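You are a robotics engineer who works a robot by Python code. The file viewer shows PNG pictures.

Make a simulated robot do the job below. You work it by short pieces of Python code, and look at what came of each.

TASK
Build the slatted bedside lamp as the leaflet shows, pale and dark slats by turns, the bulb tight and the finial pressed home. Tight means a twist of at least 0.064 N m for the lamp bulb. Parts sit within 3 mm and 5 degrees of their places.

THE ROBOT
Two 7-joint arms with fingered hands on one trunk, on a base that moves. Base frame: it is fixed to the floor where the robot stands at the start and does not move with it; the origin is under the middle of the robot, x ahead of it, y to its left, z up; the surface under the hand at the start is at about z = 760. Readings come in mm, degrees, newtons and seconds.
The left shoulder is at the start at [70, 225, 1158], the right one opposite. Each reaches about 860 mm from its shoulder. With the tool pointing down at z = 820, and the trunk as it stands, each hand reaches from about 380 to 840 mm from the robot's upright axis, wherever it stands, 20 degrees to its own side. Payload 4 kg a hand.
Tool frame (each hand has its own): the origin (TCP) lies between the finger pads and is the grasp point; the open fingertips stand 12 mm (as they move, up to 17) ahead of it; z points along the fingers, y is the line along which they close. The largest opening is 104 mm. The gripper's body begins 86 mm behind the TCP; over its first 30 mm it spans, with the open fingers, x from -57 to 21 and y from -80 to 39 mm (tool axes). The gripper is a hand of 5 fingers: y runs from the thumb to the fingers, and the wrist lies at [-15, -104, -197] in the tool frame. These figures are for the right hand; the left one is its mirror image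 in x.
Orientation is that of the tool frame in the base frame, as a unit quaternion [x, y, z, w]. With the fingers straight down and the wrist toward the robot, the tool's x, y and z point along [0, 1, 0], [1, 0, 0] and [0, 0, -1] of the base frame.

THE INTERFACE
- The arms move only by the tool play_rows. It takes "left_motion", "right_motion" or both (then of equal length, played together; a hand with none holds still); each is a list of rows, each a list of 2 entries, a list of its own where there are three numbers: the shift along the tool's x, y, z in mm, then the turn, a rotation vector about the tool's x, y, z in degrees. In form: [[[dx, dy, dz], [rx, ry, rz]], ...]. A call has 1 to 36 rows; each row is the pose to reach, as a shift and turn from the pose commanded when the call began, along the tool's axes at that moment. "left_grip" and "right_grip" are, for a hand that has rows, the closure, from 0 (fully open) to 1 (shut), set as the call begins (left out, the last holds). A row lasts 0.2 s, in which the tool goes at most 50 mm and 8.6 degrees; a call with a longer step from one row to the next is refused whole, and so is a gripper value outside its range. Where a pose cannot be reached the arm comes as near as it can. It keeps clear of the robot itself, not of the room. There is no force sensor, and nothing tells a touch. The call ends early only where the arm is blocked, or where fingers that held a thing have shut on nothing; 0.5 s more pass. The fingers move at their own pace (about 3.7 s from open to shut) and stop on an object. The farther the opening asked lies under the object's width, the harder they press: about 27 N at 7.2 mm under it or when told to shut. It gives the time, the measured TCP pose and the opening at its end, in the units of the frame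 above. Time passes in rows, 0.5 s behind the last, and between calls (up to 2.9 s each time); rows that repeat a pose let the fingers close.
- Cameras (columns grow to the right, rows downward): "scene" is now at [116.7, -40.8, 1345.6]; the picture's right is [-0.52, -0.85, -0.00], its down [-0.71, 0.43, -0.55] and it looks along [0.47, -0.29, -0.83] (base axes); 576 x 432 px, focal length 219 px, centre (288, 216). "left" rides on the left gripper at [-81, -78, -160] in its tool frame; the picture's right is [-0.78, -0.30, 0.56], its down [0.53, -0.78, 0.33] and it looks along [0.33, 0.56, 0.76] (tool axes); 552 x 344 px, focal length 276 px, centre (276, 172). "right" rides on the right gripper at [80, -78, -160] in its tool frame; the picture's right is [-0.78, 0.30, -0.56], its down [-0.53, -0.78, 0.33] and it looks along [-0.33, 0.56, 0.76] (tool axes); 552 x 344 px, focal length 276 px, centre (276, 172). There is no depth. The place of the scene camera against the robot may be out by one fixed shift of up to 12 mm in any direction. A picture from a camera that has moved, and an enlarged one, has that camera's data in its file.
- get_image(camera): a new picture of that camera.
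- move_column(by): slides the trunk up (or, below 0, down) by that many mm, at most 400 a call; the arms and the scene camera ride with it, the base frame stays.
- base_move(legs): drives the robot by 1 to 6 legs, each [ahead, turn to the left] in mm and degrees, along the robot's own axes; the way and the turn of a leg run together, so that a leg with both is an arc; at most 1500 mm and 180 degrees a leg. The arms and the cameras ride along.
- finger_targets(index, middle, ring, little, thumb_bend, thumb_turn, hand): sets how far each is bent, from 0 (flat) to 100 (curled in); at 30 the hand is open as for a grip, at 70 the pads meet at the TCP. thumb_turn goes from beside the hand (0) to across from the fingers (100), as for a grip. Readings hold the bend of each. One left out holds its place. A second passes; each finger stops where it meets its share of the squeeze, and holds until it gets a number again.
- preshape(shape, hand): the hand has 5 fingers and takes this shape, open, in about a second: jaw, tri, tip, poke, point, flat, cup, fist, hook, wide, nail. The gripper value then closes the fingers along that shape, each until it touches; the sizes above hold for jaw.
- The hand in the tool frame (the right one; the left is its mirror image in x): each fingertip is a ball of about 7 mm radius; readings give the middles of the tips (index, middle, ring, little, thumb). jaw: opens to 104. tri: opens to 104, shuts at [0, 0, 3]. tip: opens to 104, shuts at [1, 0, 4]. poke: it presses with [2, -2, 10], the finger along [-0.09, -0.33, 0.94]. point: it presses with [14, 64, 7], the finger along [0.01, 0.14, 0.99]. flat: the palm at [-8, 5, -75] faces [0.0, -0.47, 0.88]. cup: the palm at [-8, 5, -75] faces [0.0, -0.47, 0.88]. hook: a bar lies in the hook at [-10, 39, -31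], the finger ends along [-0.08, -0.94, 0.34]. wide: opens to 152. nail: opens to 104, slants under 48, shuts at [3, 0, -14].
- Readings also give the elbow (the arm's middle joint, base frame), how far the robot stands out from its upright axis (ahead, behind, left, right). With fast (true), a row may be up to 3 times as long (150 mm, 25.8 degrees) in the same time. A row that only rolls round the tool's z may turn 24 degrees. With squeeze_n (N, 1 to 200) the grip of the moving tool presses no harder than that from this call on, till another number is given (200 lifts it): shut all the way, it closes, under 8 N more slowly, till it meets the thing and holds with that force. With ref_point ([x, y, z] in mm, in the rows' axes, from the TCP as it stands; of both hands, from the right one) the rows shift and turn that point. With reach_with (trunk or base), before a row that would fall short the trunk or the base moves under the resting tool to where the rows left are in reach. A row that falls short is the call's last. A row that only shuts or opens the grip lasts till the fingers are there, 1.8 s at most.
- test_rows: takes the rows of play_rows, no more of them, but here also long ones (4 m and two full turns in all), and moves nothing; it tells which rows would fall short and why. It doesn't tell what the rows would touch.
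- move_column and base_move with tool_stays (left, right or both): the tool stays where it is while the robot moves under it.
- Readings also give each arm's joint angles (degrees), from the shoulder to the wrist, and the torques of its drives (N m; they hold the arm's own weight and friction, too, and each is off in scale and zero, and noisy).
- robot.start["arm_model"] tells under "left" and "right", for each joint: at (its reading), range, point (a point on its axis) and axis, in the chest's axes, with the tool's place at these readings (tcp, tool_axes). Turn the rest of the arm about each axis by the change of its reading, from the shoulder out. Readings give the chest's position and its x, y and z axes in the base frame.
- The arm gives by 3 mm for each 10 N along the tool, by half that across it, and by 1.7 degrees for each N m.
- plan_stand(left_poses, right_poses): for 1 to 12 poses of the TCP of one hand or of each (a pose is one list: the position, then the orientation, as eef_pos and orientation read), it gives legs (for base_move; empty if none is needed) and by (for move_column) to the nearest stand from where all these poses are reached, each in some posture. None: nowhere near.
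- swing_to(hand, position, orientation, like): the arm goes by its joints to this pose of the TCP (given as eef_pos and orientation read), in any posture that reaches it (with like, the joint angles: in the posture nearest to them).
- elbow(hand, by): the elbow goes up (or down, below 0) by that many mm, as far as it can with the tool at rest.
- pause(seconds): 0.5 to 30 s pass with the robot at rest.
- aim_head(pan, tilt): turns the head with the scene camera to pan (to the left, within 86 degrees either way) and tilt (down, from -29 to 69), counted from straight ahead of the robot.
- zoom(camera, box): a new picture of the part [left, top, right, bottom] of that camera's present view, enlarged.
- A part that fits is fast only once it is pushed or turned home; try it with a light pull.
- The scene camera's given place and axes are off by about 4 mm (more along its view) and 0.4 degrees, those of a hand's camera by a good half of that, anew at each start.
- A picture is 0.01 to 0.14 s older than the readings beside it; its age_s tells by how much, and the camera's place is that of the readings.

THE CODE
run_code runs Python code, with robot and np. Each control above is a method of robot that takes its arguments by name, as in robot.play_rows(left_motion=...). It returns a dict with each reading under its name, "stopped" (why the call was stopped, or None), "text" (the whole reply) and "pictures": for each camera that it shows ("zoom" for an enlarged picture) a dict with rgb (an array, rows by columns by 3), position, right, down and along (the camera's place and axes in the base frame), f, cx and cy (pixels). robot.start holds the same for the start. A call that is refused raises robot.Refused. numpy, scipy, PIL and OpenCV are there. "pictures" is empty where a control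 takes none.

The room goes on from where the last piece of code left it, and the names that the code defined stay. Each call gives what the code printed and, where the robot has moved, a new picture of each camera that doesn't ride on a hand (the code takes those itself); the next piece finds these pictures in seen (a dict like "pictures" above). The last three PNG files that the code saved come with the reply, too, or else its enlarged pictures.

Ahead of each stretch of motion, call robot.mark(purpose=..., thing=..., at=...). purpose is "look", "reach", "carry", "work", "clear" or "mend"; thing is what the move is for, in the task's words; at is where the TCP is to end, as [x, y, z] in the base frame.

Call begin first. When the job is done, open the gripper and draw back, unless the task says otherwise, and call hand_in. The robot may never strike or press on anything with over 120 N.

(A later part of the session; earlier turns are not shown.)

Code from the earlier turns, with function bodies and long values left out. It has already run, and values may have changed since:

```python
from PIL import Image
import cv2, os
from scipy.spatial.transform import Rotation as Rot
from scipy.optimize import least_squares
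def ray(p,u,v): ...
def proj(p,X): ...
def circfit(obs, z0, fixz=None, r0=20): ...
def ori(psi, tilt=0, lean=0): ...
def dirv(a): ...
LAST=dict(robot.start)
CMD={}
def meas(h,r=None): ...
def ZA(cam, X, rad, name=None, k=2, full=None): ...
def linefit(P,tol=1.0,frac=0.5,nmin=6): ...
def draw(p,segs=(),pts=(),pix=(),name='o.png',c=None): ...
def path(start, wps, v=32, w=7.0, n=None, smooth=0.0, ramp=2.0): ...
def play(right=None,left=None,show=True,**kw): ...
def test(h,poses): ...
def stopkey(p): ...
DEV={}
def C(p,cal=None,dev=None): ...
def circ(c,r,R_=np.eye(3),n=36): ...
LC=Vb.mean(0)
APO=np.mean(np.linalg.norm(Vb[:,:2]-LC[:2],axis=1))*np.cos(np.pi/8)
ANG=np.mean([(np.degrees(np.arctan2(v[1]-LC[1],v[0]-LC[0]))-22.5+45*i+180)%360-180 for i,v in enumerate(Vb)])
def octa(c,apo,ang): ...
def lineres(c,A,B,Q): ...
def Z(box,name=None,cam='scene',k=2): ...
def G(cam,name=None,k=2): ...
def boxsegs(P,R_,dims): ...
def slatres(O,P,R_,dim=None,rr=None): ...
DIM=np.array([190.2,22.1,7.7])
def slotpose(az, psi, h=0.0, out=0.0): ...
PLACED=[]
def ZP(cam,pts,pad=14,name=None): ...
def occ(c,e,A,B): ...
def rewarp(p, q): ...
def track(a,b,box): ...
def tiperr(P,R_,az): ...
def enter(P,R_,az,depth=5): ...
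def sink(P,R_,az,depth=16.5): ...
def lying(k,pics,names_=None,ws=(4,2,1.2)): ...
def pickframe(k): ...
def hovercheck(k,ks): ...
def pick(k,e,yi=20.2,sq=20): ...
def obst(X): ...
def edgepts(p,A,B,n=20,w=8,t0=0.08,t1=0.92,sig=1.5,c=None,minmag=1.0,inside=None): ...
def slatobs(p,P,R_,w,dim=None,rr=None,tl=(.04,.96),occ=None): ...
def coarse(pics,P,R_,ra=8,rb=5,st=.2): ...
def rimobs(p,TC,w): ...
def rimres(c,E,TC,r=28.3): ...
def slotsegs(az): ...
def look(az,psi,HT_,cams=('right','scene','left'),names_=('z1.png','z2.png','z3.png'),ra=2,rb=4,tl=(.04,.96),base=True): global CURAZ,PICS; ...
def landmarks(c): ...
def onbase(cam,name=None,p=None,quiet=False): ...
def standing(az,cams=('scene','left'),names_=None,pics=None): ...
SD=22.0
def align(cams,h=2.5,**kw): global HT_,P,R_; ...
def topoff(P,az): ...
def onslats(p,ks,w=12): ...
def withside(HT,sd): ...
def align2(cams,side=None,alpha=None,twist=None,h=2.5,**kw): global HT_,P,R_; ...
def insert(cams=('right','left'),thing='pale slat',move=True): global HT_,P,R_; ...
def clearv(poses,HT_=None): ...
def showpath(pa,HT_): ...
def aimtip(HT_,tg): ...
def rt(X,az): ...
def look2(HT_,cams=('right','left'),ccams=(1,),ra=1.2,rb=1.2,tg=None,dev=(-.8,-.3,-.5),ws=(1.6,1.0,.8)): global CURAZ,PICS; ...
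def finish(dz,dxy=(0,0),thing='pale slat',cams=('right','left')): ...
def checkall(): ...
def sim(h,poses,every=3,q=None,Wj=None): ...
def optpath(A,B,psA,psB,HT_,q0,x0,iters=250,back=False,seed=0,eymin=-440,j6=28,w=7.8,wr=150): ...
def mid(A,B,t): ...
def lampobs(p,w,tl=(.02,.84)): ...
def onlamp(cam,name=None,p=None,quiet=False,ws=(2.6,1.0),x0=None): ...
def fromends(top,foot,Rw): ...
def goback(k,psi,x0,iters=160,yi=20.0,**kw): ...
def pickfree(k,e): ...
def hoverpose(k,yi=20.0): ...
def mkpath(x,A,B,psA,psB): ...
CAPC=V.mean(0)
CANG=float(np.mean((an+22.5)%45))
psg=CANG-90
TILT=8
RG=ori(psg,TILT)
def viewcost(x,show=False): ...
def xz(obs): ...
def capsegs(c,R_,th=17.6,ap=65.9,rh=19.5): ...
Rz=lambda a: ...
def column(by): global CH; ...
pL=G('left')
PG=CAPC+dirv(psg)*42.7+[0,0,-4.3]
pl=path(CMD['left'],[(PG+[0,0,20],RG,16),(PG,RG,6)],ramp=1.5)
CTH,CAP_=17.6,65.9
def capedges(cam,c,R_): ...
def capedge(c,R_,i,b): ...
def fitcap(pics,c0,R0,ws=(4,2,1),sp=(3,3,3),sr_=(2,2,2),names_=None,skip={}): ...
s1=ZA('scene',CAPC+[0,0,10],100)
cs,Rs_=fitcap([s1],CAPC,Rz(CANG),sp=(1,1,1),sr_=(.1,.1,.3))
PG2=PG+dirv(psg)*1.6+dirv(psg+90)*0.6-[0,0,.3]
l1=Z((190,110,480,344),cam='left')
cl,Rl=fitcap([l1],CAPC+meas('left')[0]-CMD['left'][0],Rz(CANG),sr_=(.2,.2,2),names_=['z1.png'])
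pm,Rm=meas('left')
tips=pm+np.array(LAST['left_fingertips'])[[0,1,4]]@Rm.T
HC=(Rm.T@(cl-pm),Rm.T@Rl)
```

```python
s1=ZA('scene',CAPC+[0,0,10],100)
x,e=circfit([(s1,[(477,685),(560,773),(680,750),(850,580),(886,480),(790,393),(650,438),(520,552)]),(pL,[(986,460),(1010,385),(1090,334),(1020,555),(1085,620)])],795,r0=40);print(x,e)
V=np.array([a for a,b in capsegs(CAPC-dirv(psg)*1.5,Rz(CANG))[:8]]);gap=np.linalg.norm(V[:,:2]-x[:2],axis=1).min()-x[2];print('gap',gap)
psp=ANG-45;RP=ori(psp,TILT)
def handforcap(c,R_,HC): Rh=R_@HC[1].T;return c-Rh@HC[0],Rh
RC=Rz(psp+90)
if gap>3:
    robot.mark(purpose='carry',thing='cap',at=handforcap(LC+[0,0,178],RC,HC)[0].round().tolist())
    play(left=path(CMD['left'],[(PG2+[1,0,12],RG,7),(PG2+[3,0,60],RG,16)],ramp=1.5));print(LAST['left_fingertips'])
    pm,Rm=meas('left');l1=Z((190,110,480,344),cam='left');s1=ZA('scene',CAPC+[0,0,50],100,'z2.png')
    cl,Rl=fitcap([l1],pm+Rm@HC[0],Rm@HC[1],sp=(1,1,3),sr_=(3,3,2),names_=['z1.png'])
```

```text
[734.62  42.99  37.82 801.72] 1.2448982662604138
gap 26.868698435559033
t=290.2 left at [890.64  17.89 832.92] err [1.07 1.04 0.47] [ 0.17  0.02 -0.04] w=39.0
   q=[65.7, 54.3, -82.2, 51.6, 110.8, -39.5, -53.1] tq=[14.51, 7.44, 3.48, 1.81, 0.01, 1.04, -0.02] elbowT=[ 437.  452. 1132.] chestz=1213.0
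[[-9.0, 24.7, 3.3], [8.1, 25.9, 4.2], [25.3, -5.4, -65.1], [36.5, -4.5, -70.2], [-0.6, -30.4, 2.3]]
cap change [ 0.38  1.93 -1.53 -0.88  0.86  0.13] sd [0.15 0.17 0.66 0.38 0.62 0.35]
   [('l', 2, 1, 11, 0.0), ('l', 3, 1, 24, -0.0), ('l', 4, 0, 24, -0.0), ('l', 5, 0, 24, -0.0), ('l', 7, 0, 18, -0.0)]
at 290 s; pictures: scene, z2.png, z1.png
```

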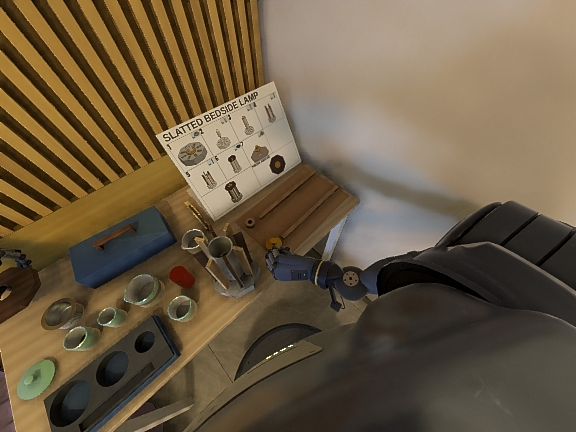

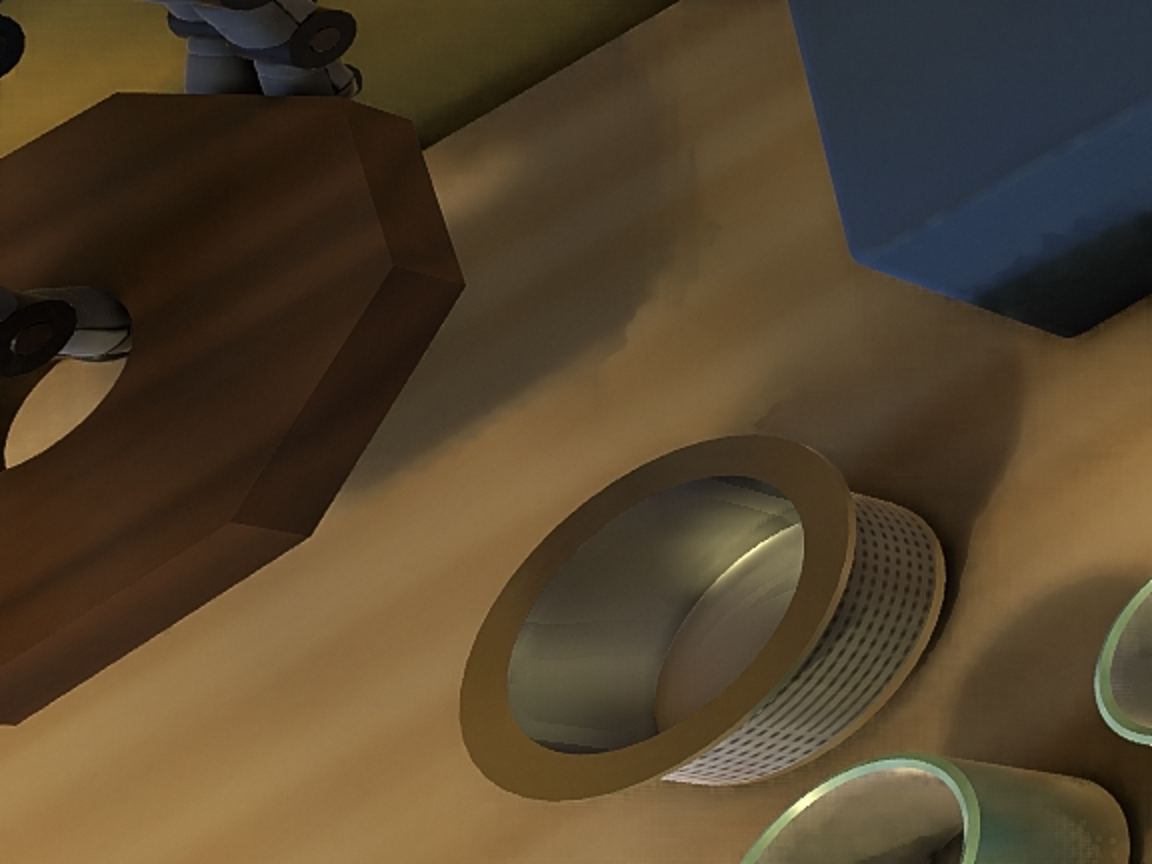

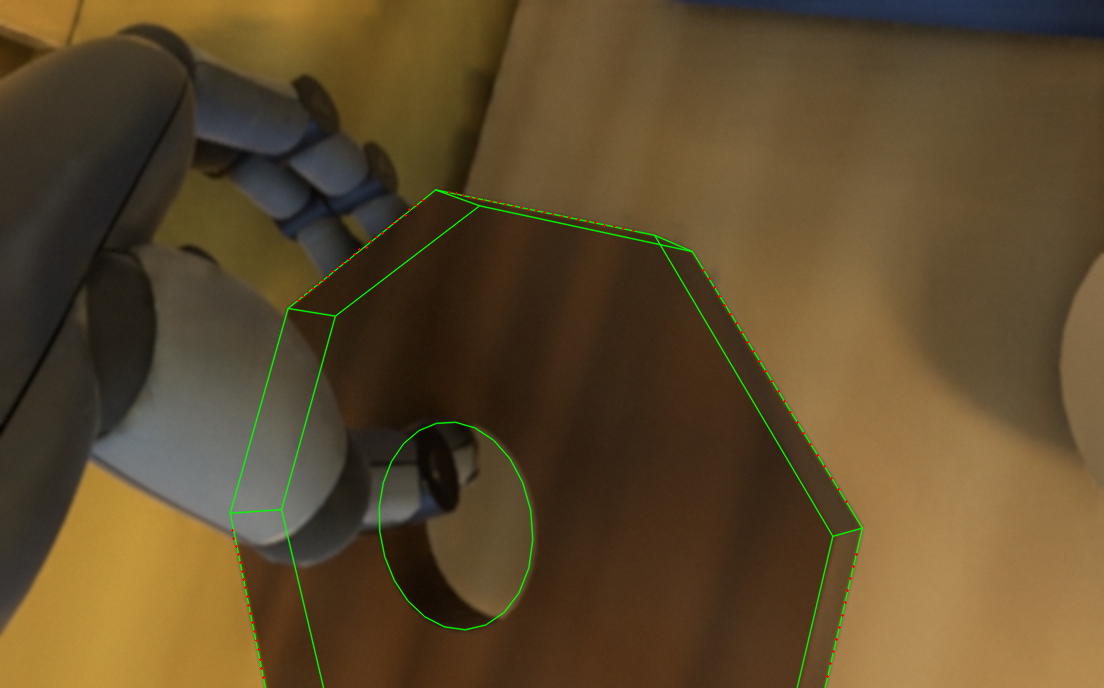

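```python
HC=(Rm.T@(cl-pm),Rm.T@Rl)
ZT=LC[2]-SD+DIM[0]
Bc=handforcap(np.r_[LC[:2],ZT+20+CTH],RC,HC)
p0,R0=CMD['left'];u=(p0-Bc[0]);u[2]=0;u/=np.linalg.norm(u)
wps=[(p0-u*40+[0,0,55],mid((p0,R0),Bc,.12)[1]),(Bc[0]+u*200+[0,0,10],mid((p0,R0),Bc,.7)[1]),(Bc[0]+u*40+[0,0,6],mid((p0,R0),Bc,.96)[1]),Bc+(20,)]
pl=path(CMD['left'],wps,v=34,smooth=3,ramp=2.5)
print(np.array([np.r_[np.linalg.norm((p+r@HC[0]-LC)[:2]),(p+r@HC[0])[2]-CTH] for p,r in pl]).round().T);print(sim('left',pl,0))
if test('left',pl+[(Bc[0]-[0,0,35],Bc[1])]):
    play(left=pl);print(LAST['left_fingertips'])
    G('left','z1.png');ZA('scene',LC+[0,0,130],130,'z2.png');r1=ZA('right',LC+[0,0,180],85);Image.fromarray((255*(r1['rgb']/255.)**.55).astype(np.uint8)).save('z3.png')
```

```text
[[555. 543. 524. 500. 471. 441. 410. 379. 348. 317. 286. 255. 224. 192. 160. 127.  95.  65.  40.  21.   8.   0.]
 [828. 842. 860. 876. 890. 902. 913. 924. 936. 947. 958. 969. 979. 985. 988. 989. 988. 987. 985. 984. 982. 981.]]
{'ey': 263, 'er': np.float64(0.0), 'mg': 17, 'j6': 39, 'dq': 8, 'q': array([ 87.,  19., -91., 124.,  50., -79.,  60.]), 'wr': 329}
23 rows: every row is in reach
t=295.0 left at [ 396.63 -279.46  996.2 ] err [-2.05 -0.92 -0.15] [ 0.14 -0.03  0.13] w=38.6
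   q=[85.5, 18.9, -89.7, 123.7, 49.9, -80.1, 59.1] tq=[13.08, 0.18, 4.03, 2.13, -1.1, 0.48, 0.12] elbowT=[ 527.  261. 1186.] chestz=1212.1
[[-8.2, 25.0, 3.7], [8.1, 25.9, 4.2], [25.3, -5.4, -65.1], [37.7, -4.8, -70.3], [-0.9, -31.7, 3.4]]
at 295 s; pictures: scene, z1.png, z2.png, z3.png
```

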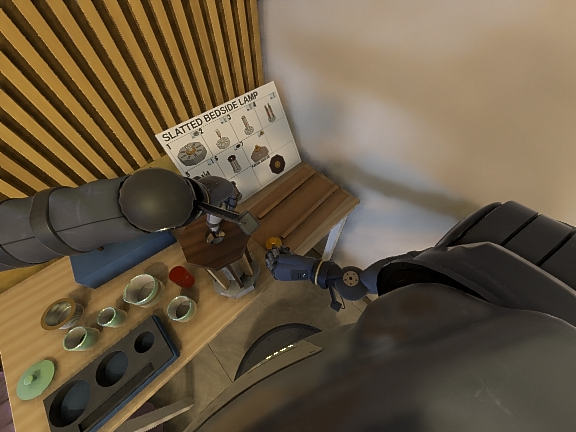

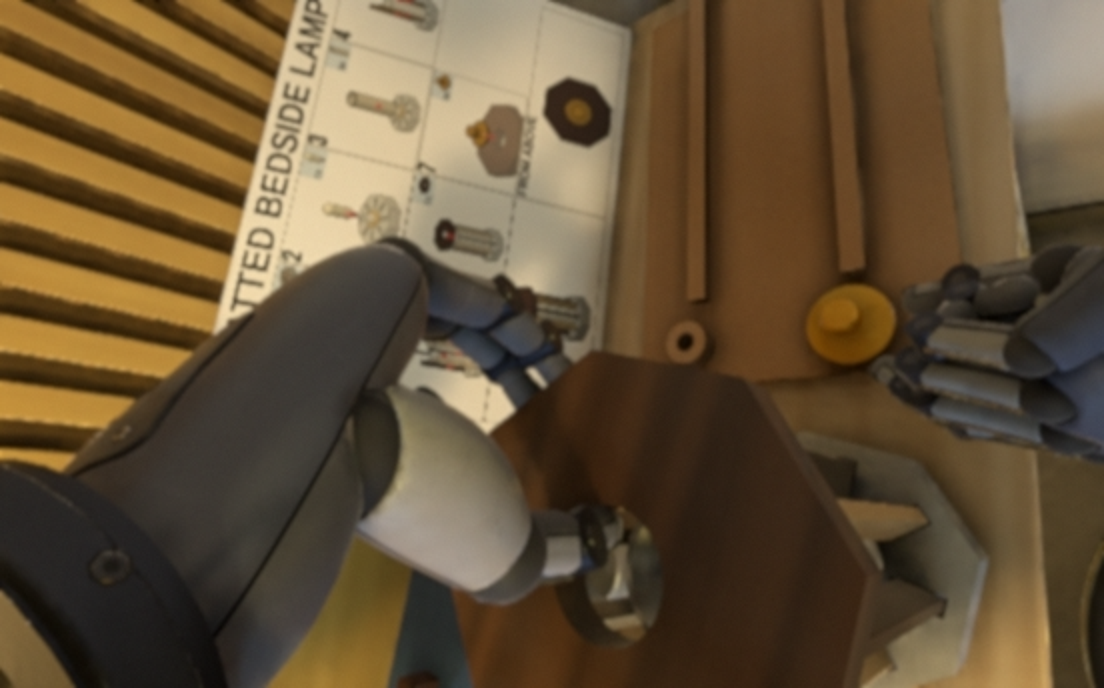

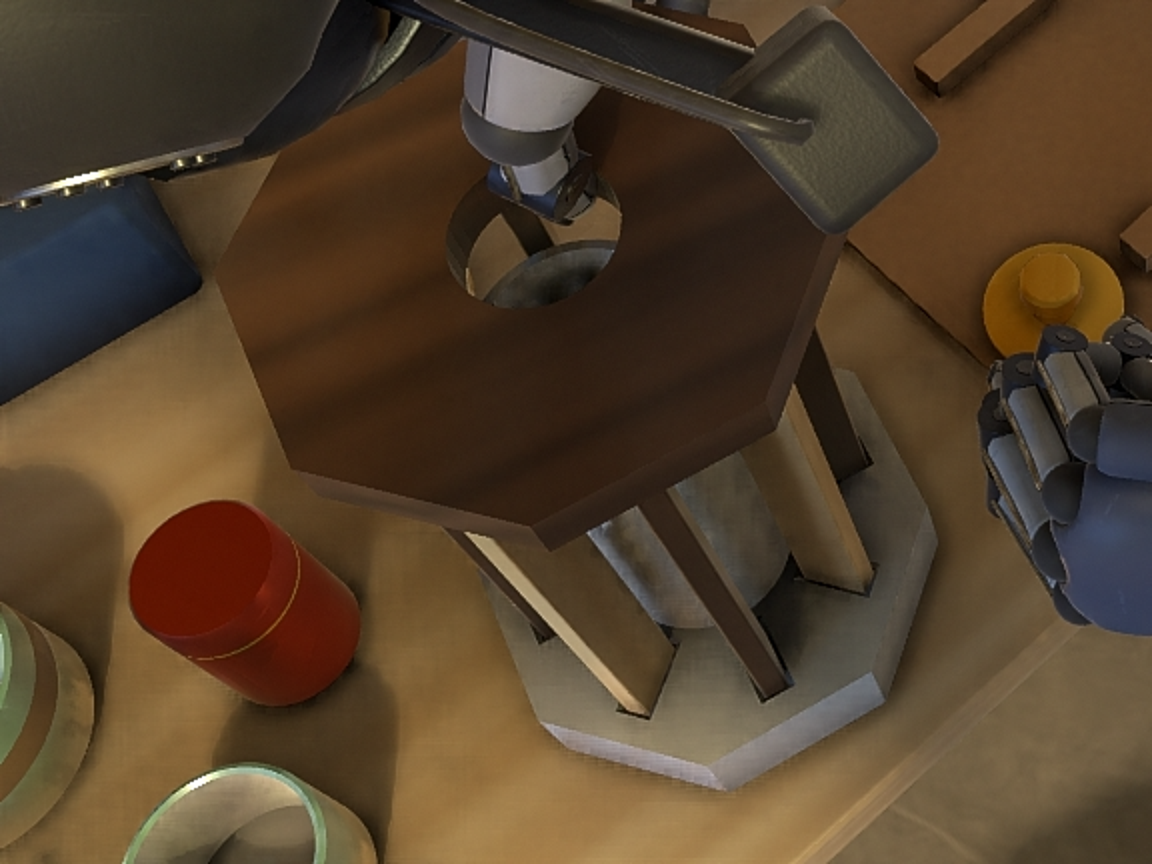

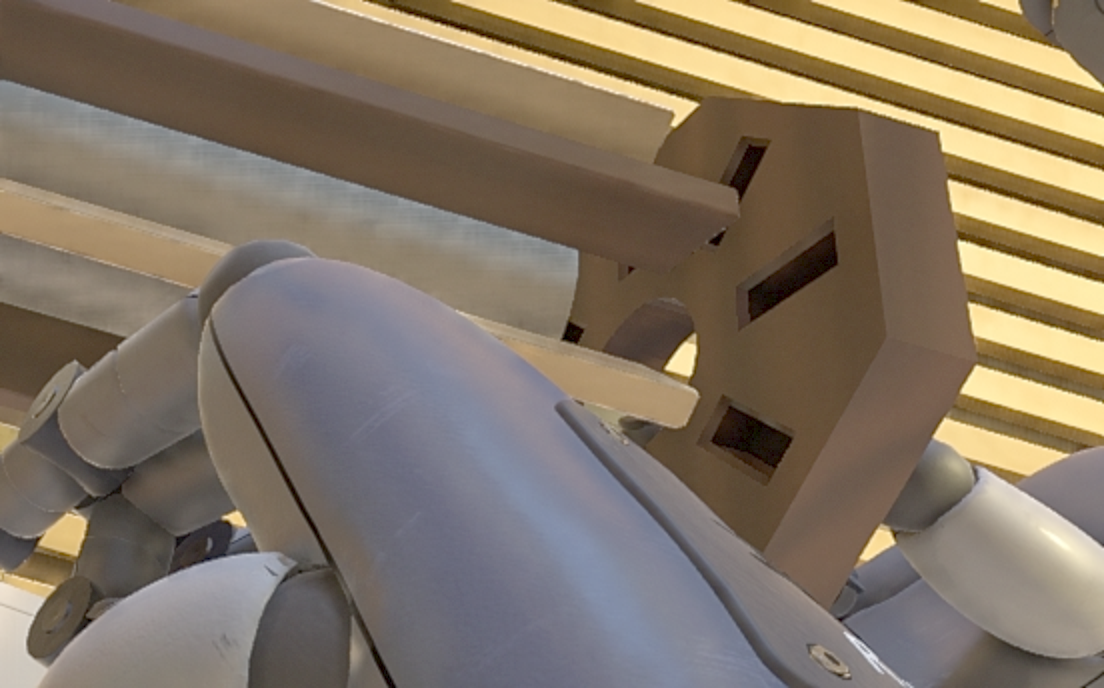

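```python
_occ0=occ
pm,Rm=meas('left');CP=(pm+Rm@HC[0],Rm@HC[1])
MASK=np.zeros((688,1104),np.uint8);cv2.fillPoly(MASK,[np.array([(490,480),(525,400),(560,350),(600,298),(668,262),(700,238),(735,245),(800,280),(850,315),(1035,470),(1104,455),(1104,688),(760,688),(600,595),(495,545)])],1)
def inhand(c,e):
    if c['cam']!='right': return False
    u=(np.asarray(e)-[c['cx'],c['cy']])/c['f']*552+[552,344]
    return bool(MASK[int(np.clip(u[1],0,687)),int(np.clip(u[0],0,1103))])
def occ(c,e,A,B):
    if inhand(c,e): return True
    o,d=ray(c,*e);t=np.linalg.lstsq(np.stack([d,A-B],1),A-o,rcond=None)[0][0]
    X=(o+d*(t-np.arange(4,260,2.0))[:,None]-CP[0])@CP[1]
    if ((X[:,2]<1)&(X[:,2]>-CTH-1)&(np.max(X@np.array([dirv(45*i) for i in range(8)]).T,1)<68)).any(): return True
    return _occ0(c,e,A,B)
def baseedges(c):
    V=octa(LC,APO,ANG);E=[];dz=np.array([0,0,33.0])
    for i in range(8):
        A,B=V[i],V[(i+1)%8];m_=(A+B)/2;nrm=(m_-LC)/APO;sc_=(m_-c['position'])@c['along']/c['f']
        if (c['position']-m_)@nrm>0:
            if abs(lineres(c,A,B,proj(c,m_-dz)))*sc_>4: E+=[(A,B),(A-dz,B-dz)]
        else: E.append((A,B))
    return E
def oncam(cam,name=None,ws=(3,1.5,1.0),x0=None,quiet=False):
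    p=ZP(cam,[LC+dirv(a)*70+[0,0,h] for a in range(0,360,45) for h in (-33,170 if cam=='right' else 60)],4);k=stopkey(p);x=np.zeros(6) if x0 is None else np.array(x0,float);DEV[k]=x
    for w in ws:
        O=lampobs(p,w);c=C(p);OB=[]
        for A,B in baseedges(c):
            sc_=((A+B)/2-c['position'])@c['along']/c['f'];E=edgepts(p,A,B,w=max(4,w/sc_),n=24,c=c,minmag=.5)
            L=linefit(np.array([e for e in E if not occ(c,e,A,B)]),nmin=7,frac=.4)
            if L is not None: OB.append((A,B,L[2],sc_))
        for o,S_ in O:
            q=o['Q'][[0,len(o['Q'])//2-1,len(o['Q'])//2,-1]];m=o['Q'].mean(0);dd=np.linalg.svd(o['Q']-m)[2][0];o['q4']=m+np.outer((q-m)@dd,dd)
        def res(d):
            c=C(p,dev={k:x+d});r=[]
            for o,S_ in O:
                e=slatres([dict(o,c=c,D=np.array([ray(c,*u)[1] for u in o['q4']]))],*S_)[0];r+=[e[:2].mean(),e[2:].mean()]
            for A,B,Q,s in OB:
                e=lineres(c,A,B,Q)*s;r+=[e[:len(e)//2].mean(),e[len(e)//2:].mean()]
            r=np.array(r)/.2;f=1.5*w
            return np.concatenate([np.sign(r)*f*np.sqrt(np.log1p((r/f)**2)),(x+d)[:3]/1.0,(x+d)[3:]/0.1])
        so=least_squares(res,np.zeros(6),jac='3-point');x=x+so.x;DEV[k]=x
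    if not quiet: print(cam,'dev',x,'res',np.round(so.fun[:2*len(O)].reshape(-1,2).mean(1),1),np.round(so.fun[2*len(O):-6].reshape(-1,2).mean(1),1))
    if name: draw(p,sum([boxsegs(*slotpose(a0,a0,-SD),DIM) for a0 in PLACED],[])+baseedges(C(p)),pix=[q for o,_ in O for q in o['Q']]+[q for o in OB for q in o[2]],name=name)
    return p
ps_={c:oncam(c,n) for c,n in (('scene','z1.png'),('right','z2.png'),('left','z3.png'))}
```

```text
scene dev [-0.09  0.82 -0.77  0.02  0.01  0.02] res [ 0.2 -0.6 -0.2 -0.8 -2.1 -0.9  0.3 -1.6] [ 0.2  0.8 -0.5  0.6 -1.   0.5 -0.6 -0.1]
right dev [-1.16  0.29 -0.04 -0.06  0.01  0.02] res [-2.1 -2.   1.4  0.9  0.4 -1.  -0.8 -0.7 -0.8] [ 0.   0.3 -2.1  1.2 -2.2  0.7 -2.2  0.1]
left dev [ 0.12  0.7   1.12  0.1  -0.08 -0.01] res [ 1.1  0.5 -0.7 -1.9] [-0.5 -0.8]
at 295 s; pictures: z1.png, z2.png, z3.png
```

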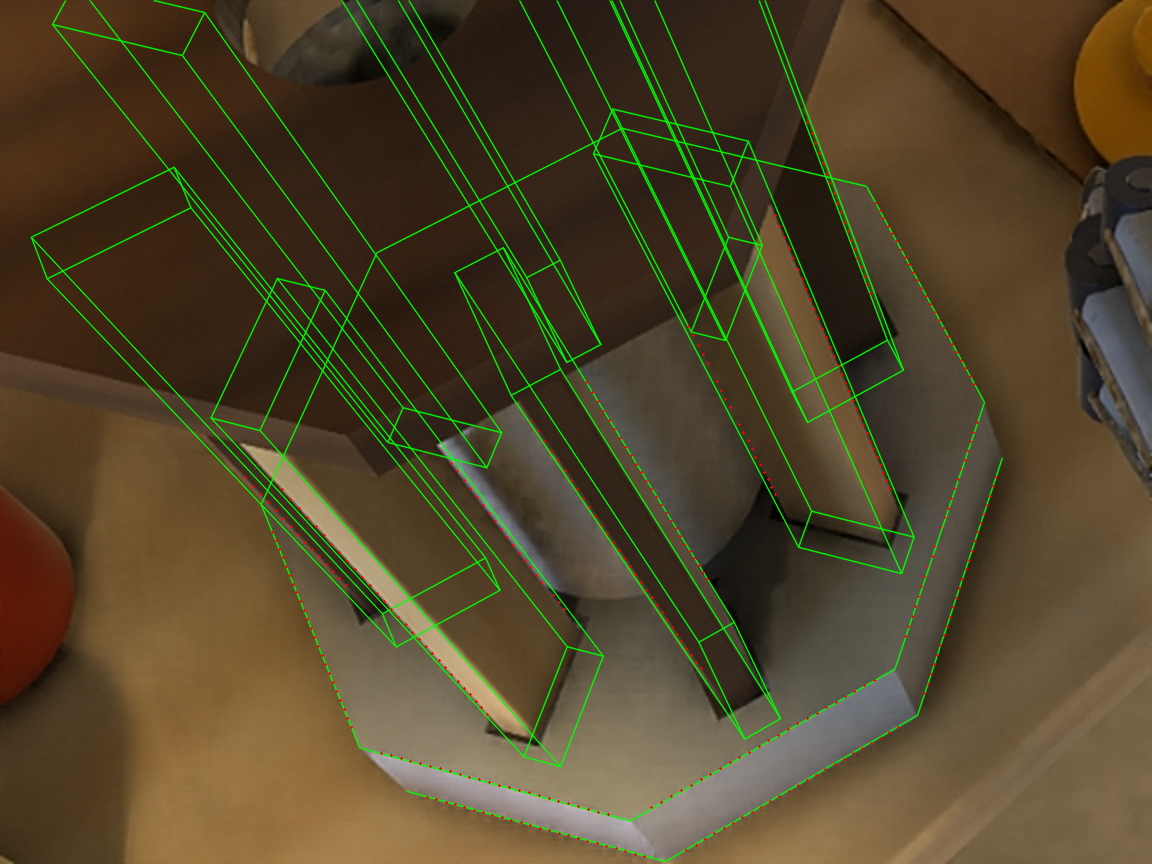

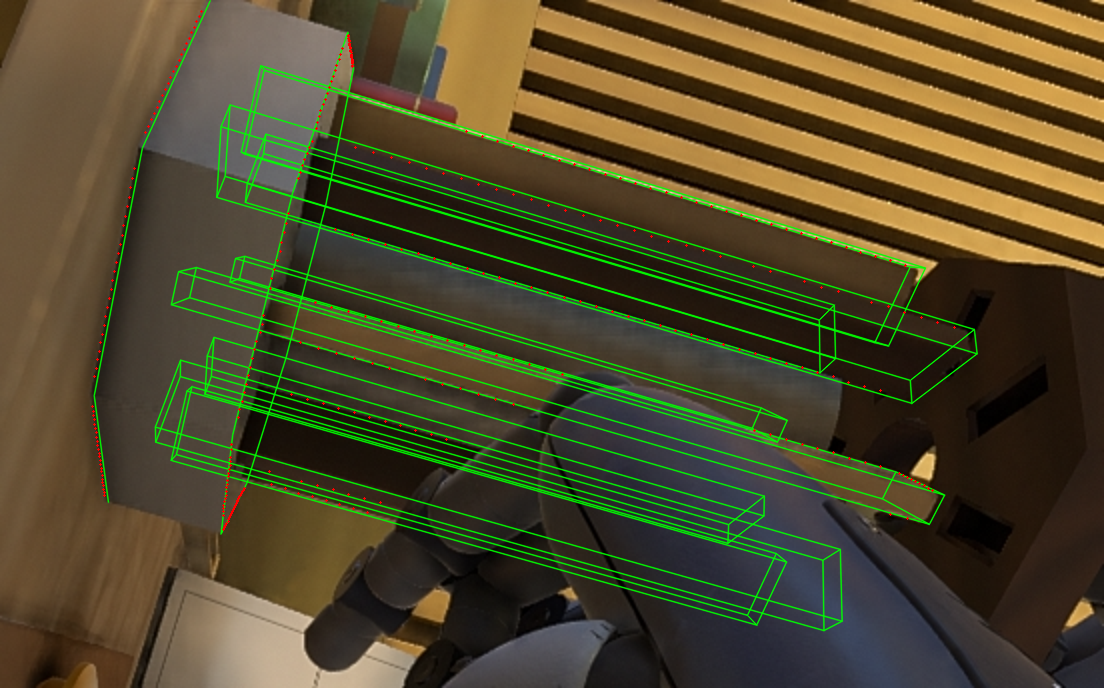

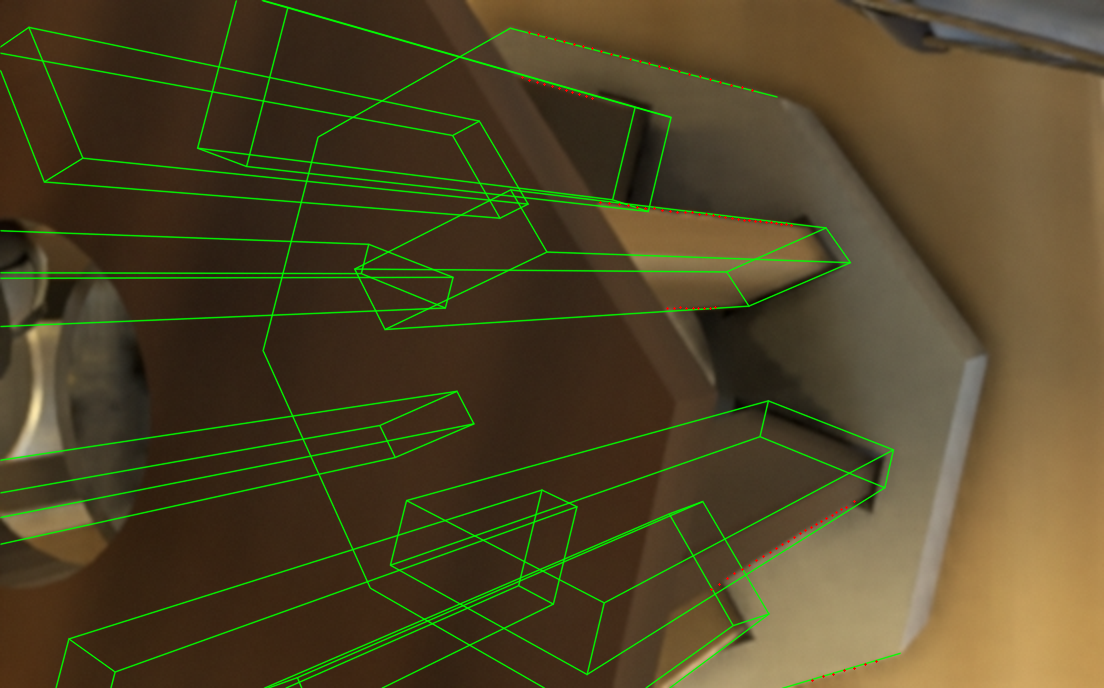

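```python
def pocketsegs(c,R_,hr=12.75,ht=5.7):
    S_=[]
    for i in range(8):
        r,t=dirv(45*i),dirv(45*i+90);K=[c+R_@(r*(45.15+a*hr)+t*b*ht-[0,0,CTH]) for a,b in ((1,1),(1,-1),(-1,-1),(-1,1))];S_+=[(K[j],K[(j+1)%4]) for j in range(4)]
    return S_
def fitcap(pics,c0,R0,ws=(4,2,1),sp=(3,3,3),sr_=(2,2,2),names_=None,skip={}):
    pose=lambda x:(c0+x[:3],Rot.from_rotvec(np.radians(x[3:])).as_matrix()@R0);x=np.zeros(6)
    for w in ws:
        O=[]
        for p in pics:
            cm=C(p);E_=capedges(cm,*pose(x))
            if w<=1.5: E_=E_+[(i,1-b) for i,b in E_ if (cm['position']-capedge(*pose(x),i,0)[0])@(pose(x)[1]@dirv(45+45*i))>60]
            for i,b in E_:
                if (i,b) in skip.get(p['cam'],()): continue
                A,B=capedge(*pose(x),i,b);sc_=((A+B)/2-cm['position'])@cm['along']/cm['f']
                E=edgepts(p,A,B,w=float(np.clip(w/sc_,4,60)),n=24,c=cm,minmag=.4)
                if p['cam']=='right': E=np.array([e for e in E if not inhand(cm,e) and not _occ0(cm,e,A,B)])
                L=linefit(E,nmin=8,frac=.4,tol=1.2)
                if L is not None:
                    d=proj(cm,B)-proj(cm,A)
                    if abs(L[1]@[-d[1],d[0]])/np.linalg.norm(d)<.035*w+.02: O.append((p,cm,i,b,L[2],sc_))
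        def res(d):
            r=[lineres(cm,*capedge(*pose(x+d),i,b),Q)*s for p,cm,i,b,Q,s in O];r=np.array([[e[:len(e)//2].mean(),e[len(e)//2:].mean()] for e in r]).ravel()/.2;f=1.5*w
            return np.concatenate([np.sign(r)*f*np.sqrt(np.log1p((r/f)**2)),(x+d)[:3]/sp,(x+d)[3:]/sr_])
        so=least_squares(res,np.zeros(6),jac='3-point');x=x+so.x
    print('cap change',x,'sd',np.sqrt(np.diag(np.linalg.inv(so.jac.T@so.jac))));print('  ',[(p['cam'][0],i,b,len(Q),round(float((lineres(cm,*capedge(*pose(x),i,b),Q)*s).mean()),1)) for p,cm,i,b,Q,s in O])
    for p,n in zip(pics,names_ or []):
        if n: draw(dict(p,rgb=(255*(p['rgb']/255.)**.6).astype(np.uint8)),capsegs(*pose(x),CTH,CAP_)+(pocketsegs(*pose(x)) if p['cam']=='right' else []),pix=[q for o in O if o[0] is p for q in o[4]],name=n)
    c,R_=pose(x);print('   off axis',(c-LC)[:2],'underside above slat tops',round(c[2]-CTH-ZT,2),'rot',np.degrees(Rot.from_matrix(R_@RC.T).as_rotvec()))
    return c,R_
def cappics(cams=('scene','right','left')): return [ZP(c,[a for a,b in capsegs(*CP)[:24]],8) for c in cams]
pp_=cappics()
fitcap(pp_[:1],*CP);fitcap(pp_[2:],*CP,names_=['z3.png'])
CP=fitcap(pp_[:2],*CP,names_=['z1.png','z2.png'])
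```

```text
cap change [-1.61 -2.15  0.35 -0.19 -2.11  0.97] sd [0.28 0.15 0.55 0.22 0.24 0.26]
   [('s', 0, 0, 24, 0.1), ('s', 1, 1, 21, -0.0), ('s', 2, 1, 24, -0.1), ('s', 3, 1, 21, -0.1), ('s', 4, 0, 9, 0.7), ('s', 5, 0, 16, -0.2), ('s', 6, 0, 10, 0.2), ('s', 7, 0, 16, -0.1), ('s', 1, 0, 24, 0.1), ('s', 2, 0, 24, 0.0), ('s', 3, 0, 22, 0.1)]
   off axis [-2.69 -2.73] underside above slat tops 19.81 rot [-0.17 -2.13  1.09]
cap change [-1.73 -1.65  1.92  0.49 -0.74  1.02] sd [0.37 0.51 1.03 0.35 0.7  0.41]
   [('l', 3, 1, 23, -0.0), ('l', 4, 0, 20, 0.0), ('l', 5, 0, 24, 0.0), ('l', 6, 0, 9, -0.1), ('l', 7, 0, 16, 0.1)]
   off axis [-2.81 -2.23] underside above slat tops 21.38 rot [ 0.51 -0.75  1.14]
cap change [-1.21 -2.33 -0.53 -0.17 -2.25  1.07] sd [0.08 0.07 0.14 0.15 0.14 0.22]
   [('s', 0, 0, 24, 0.2), ('s', 1, 1, 21, -0.0), ('s', 2, 1, 24, -0.1), ('s', 3, 1, 23, 0.0), ('s', 4, 0, 9, 0.3), ('s', 5, 0, 16, 0.1), ('s', 7, 0, 16, -0.0), ('s', 1, 0, 24, 0.1), ('s', 2, 0, 24, -0.0), ('s', 3, 0, 23, 0.1), ('r', 1, 1, 21, -0.1), ('r', 2, 0, 23, 0.4), ('r', 3, 0, 23, 0.5), ('r', 2, 1, 24, -0.2), ('r', 3, 1, 20, -0.1)]
   off axis [-2.28 -2.9 ] underside above slat tops 18.93 rot [-0.15 -2.26  1.19]
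at 295 s; pictures: z3.png, z1.png, z2.png
```

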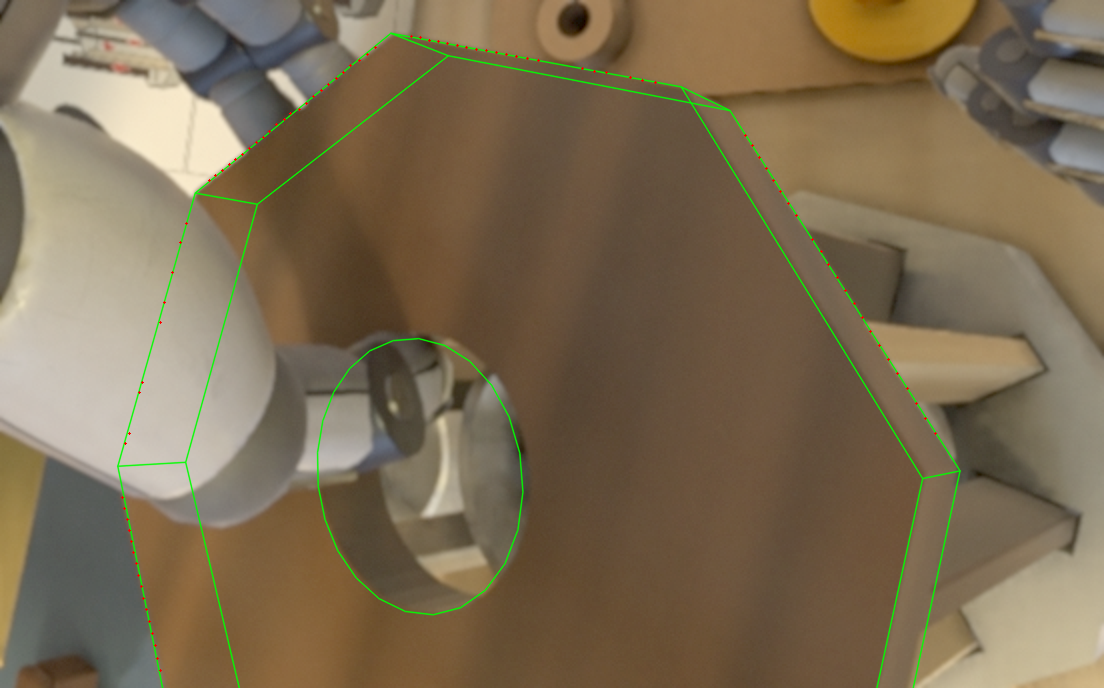

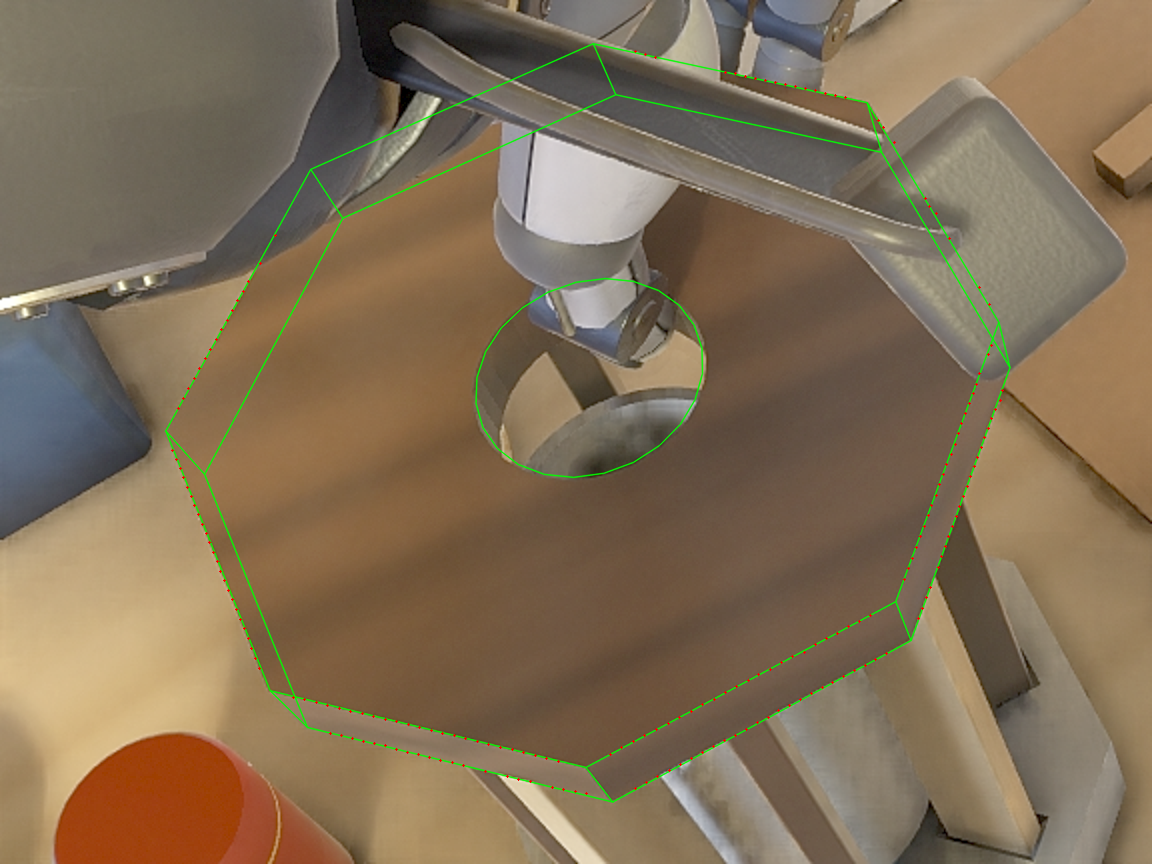

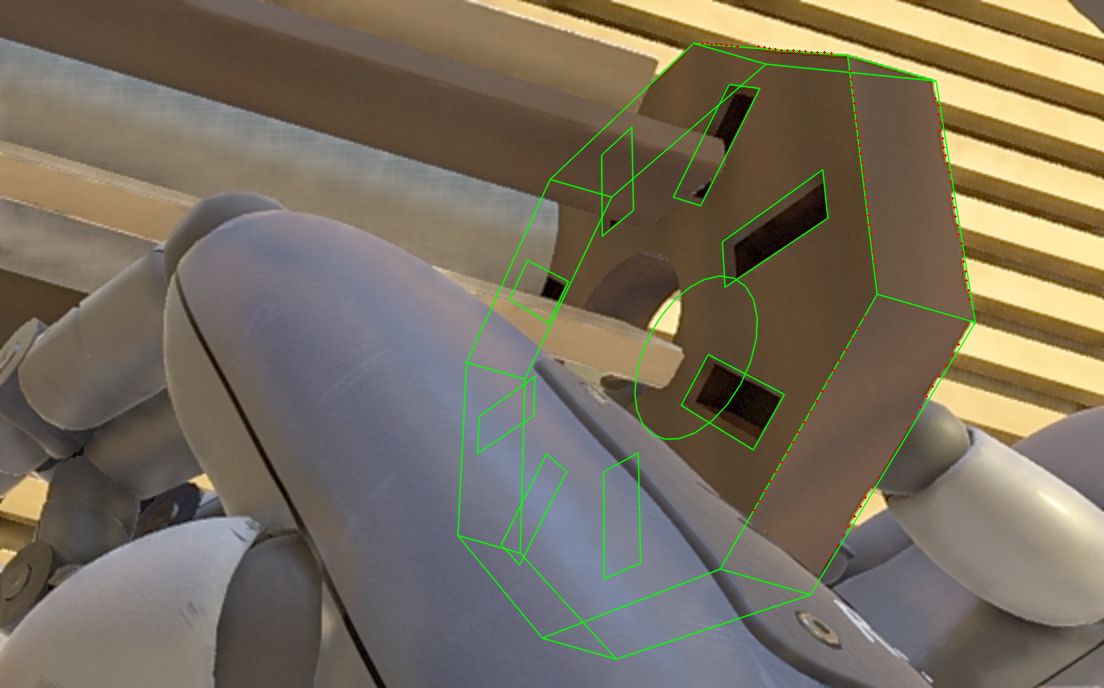

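```python
CTH,CAP_=17.0,66.05
CP=fitcap(pp_[:2],*CP,ws=(1.5,1))
fitcap(pp_[2:],*CP,ws=(1.5,1),skip={'left':[(6,0)]})
def capto(h,v=5,**kw):
    global HC,CP
    p0,R0=CMD['left'];HC=(R0.T@(CP[0]-p0),R0.T@CP[1]);tg=(np.r_[LC[:2],ZT+h+CTH],RC)
    play(left=path(CMD['left'],[handforcap(*tg,HC)],v=v,w=1,ramp=1.5),**kw);CP=tg;print(LAST['left_fingertips'])
def caplook(names_=('z1.png','z2.png'),**kw):
    global CP
    for c in ('scene','right'): oncam(c,ws=(2,1.0))
    CP=fitcap(cappics(('scene','right')),*CP,names_=names_,**kw)
capto(3.0);caplook(ws=(2.5,1.5,1))
```

```text
cap change [ 0.21 -0.13 -0.48  0.12  0.04  0.03] sd [0.08 0.07 0.11 0.13 0.12 0.2 ]
   [('s', 0, 0, 24, 0.1), ('s', 1, 1, 21, 0.0), ('s', 2, 1, 24, -0.0), ('s', 3, 1, 22, 0.1), ('s', 4, 0, 9, 0.5), ('s', 5, 0, 16, 0.1), ('s', 6, 0, 9, 0.1), ('s', 7, 0, 17, -0.0), ('s', 1, 0, 24, 0.0), ('s', 2, 0, 24, -0.1), ('s', 3, 0, 23, -0.0), ('r', 1, 1, 20, -0.1), ('r', 2, 0, 23, -0.0), ('r', 3, 0, 23, 0.1), ('r', 2, 1, 24, -0.0), ('r', 3, 1, 20, 0.1)]
   off axis [-2.07 -3.04] underside above slat tops 19.05 rot [-0.03 -2.22  1.22]
cap change [-0.18  0.24  0.95  0.03  0.01  0.  ] sd [0.4  0.56 1.24 0.48 0.94 0.4 ]
   [('l', 3, 1, 24, 0.0), ('l', 4, 0, 21, 0.0), ('l', 5, 0, 24, -0.0), ('l', 7, 0, 16, 0.0)]
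   off axis [-2.26 -2.8 ] underside above slat tops 20.0 rot [ 0.   -2.21  1.22]
t=296.3 left at [ 399.87 -274.83  979.68] err [ 0.08  0.85 -0.27] [ 0.24 -0.04 -0.01] w=38.6
   q=[83.4, 21.0, -90.3, 123.6, 49.5, -76.7, 57.2] tq=[13.36, 1.35, 4.36, 2.46, -0.93, 0.8, -0.03] elbowT=[ 523.  272. 1175.] chestz=1212.1
[[-8.2, 25.0, 3.7], [8.1, 25.9, 4.2], [25.3, -5.4, -65.1], [37.7, -4.8, -70.3], [0.2, -31.3, 3.3]]
scene dev [-0.13  0.84 -0.78  0.    0.01  0.03] res [ 0.1 -0.6 -0.1 -0.9 -2.  -0.8  0.4 -1.6] [ 0.4  0.5 -0.4  0.7 -1.   0.5 -0.6 -0.2]
right dev [-1.25  0.4  -0.48 -0.04  0.01  0.05] res [-1.9 -2.   1.5  0.6  0.9 -0.9 -0.8 -0.4 -1.1] [ 0.1  0.1 -2.3  1.  -2.3  0.8 -2.3 -0.4]
cap change [ 1.63  1.4   1.46  0.16  0.75 -1.59] sd [0.07 0.06 0.11 0.13 0.12 0.2 ]
   [('s', 0, 0, 24, 0.1), ('s', 1, 1, 21, 0.1), ('s', 2, 1, 23, -0.0), ('s', 3, 1, 24, 0.1), ('s', 4, 0, 10, 0.0), ('s', 5, 0, 16, 0.2), ('s', 6, 0, 10, -0.4), ('s', 7, 0, 20, 0.1), ('s', 1, 0, 24, 0.0), ('s', 2, 0, 24, -0.1), ('s', 3, 0, 24, 0.0), ('r', 1, 1, 19, 0.0), ('r', 2, 0, 23, -0.0), ('r', 3, 0, 23, -0.0), ('r', 2, 1, 24, 0.0), ('r', 3, 1, 21, 0.0)]
   off axis [1.63 1.4 ] underside above slat tops 4.46 rot [ 0.16  0.75 -1.59]
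at 296 s; pictures: scene, z1.png, z2.png
```

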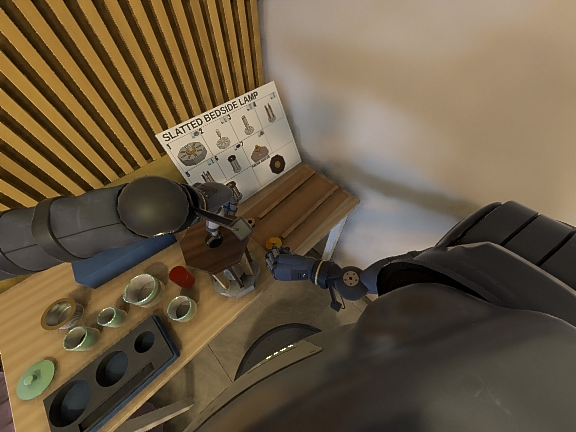

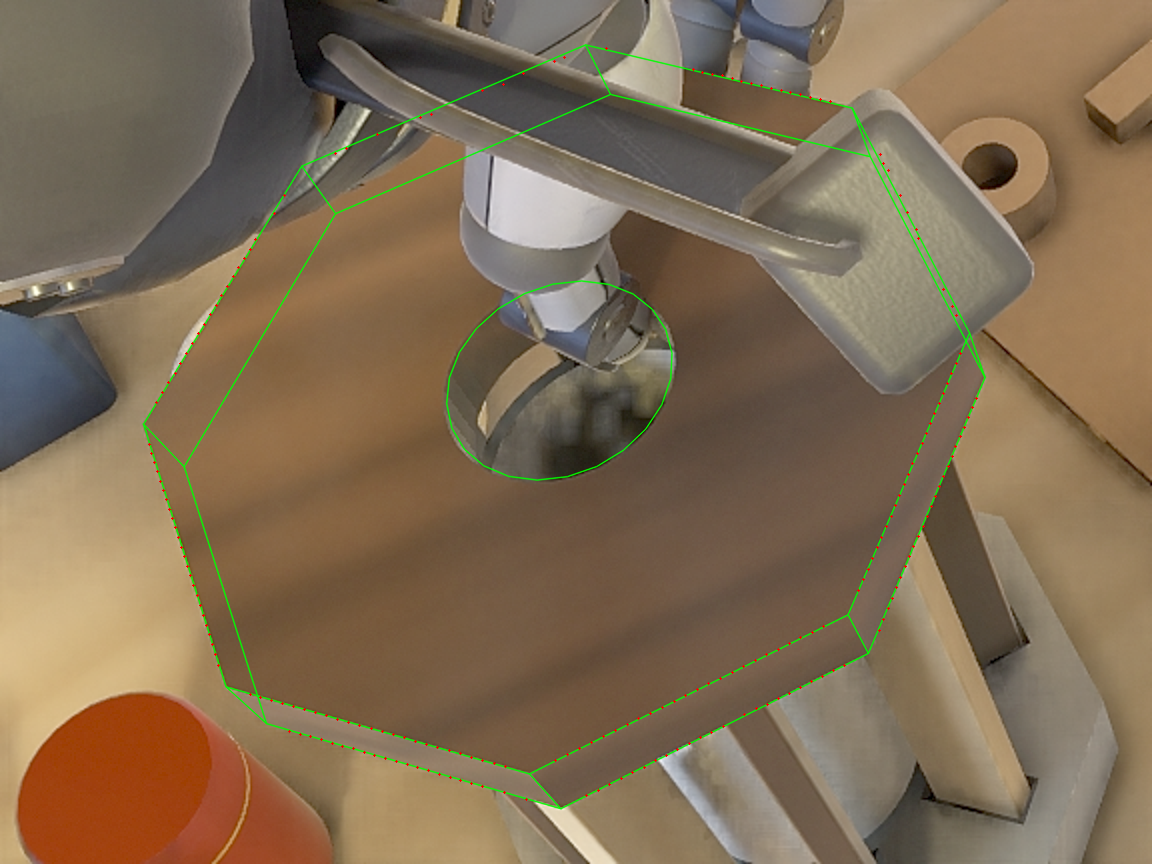

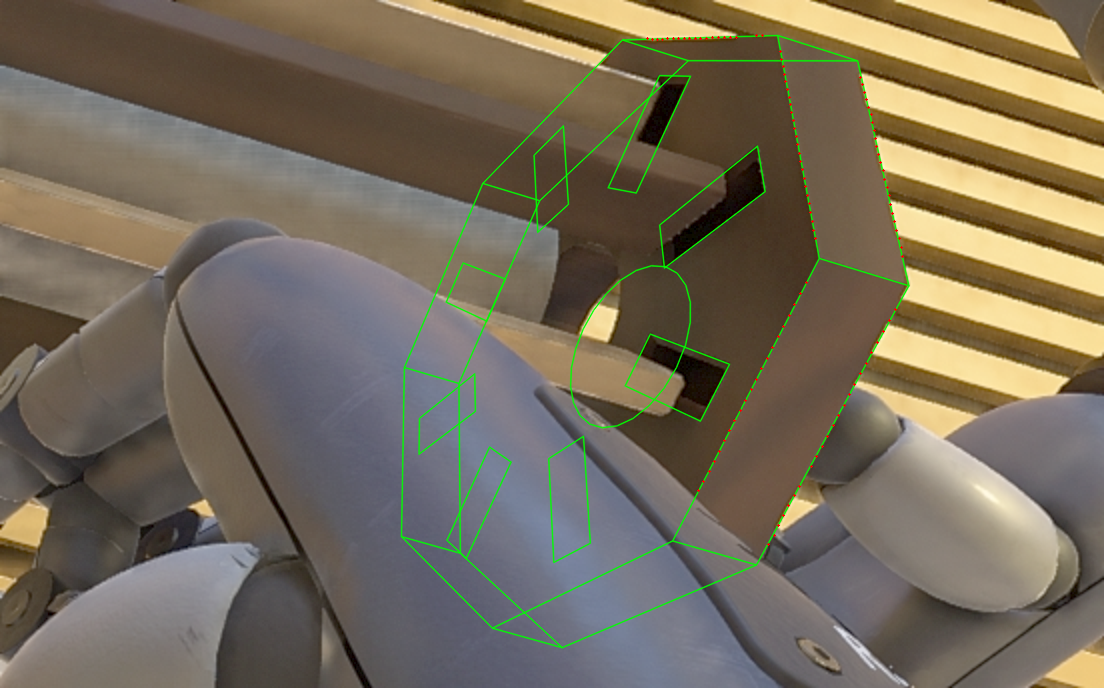

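```python
ideal=(np.r_[LC[:2],CP[0][2]],RC);CP=mid(ideal,CP,.85)
capto(1.0,v=2);caplook(ws=(2.0,1.3,1));TQL=LAST['left_joint torques']
```

```text
t=297.3 left at [ 399.31 -276.85  976.72] err [-0.19 -0.14  0.04] [-0.14 -0.13 -0.21] w=38.6
   q=[82.9, 20.4, -90.9, 123.8, 47.5, -77.7, 58.8] tq=[13.15, 0.81, 4.22, 2.63, -1.04, 0.74, 0.08] elbowT=[ 524.  272. 1170.] chestz=1212.1
[[-8.2, 25.0, 3.7], [8.1, 25.9, 4.2], [25.3, -5.4, -65.1], [37.7, -4.8, -70.3], [0.2, -31.3, 3.3]]
scene dev [-0.08  0.81 -0.77  0.01  0.01  0.03] res [ 0.2 -0.7 -0.2 -1.  -2.  -0.9  0.3 -1.6] [ 0.3  0.7 -0.4  0.6 -1.1  0.5 -0.6 -0.1]
right dev [-1.26  0.53 -0.82 -0.05  0.01  0.06] res [-1.6 -1.9  1.6  0.6  0.8 -0.8 -0.7 -0.5 -1.2] [ 0.  -0.1 -2.4  1.  -2.3  0.8 -2.3 -0.4]
cap change [ 0.65  0.37 -0.5  -0.38 -0.07 -0.62] sd [0.07 0.06 0.13 0.13 0.13 0.2 ]
   [('s', 0, 0, 24, 0.0), ('s', 1, 1, 23, 0.1), ('s', 2, 1, 24, 0.0), ('s', 3, 1, 22, 0.0), ('s', 4, 0, 11, 0.1), ('s', 5, 0, 17, 0.1), ('s', 7, 0, 16, -0.0), ('s', 1, 0, 24, -0.0), ('s', 2, 0, 24, -0.1), ('s', 3, 0, 21, 0.0), ('r', 1, 1, 20, 0.0), ('r', 2, 0, 23, -0.0), ('r', 3, 0, 21, -0.0), ('r', 2, 1, 24, 0.0), ('r', 3, 1, 19, 0.0)]
   off axis [0.65 0.37] underside above slat tops 0.5 rot [-0.38 -0.07 -0.62]
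at 297 s; pictures: scene, z1.png, z2.png
```

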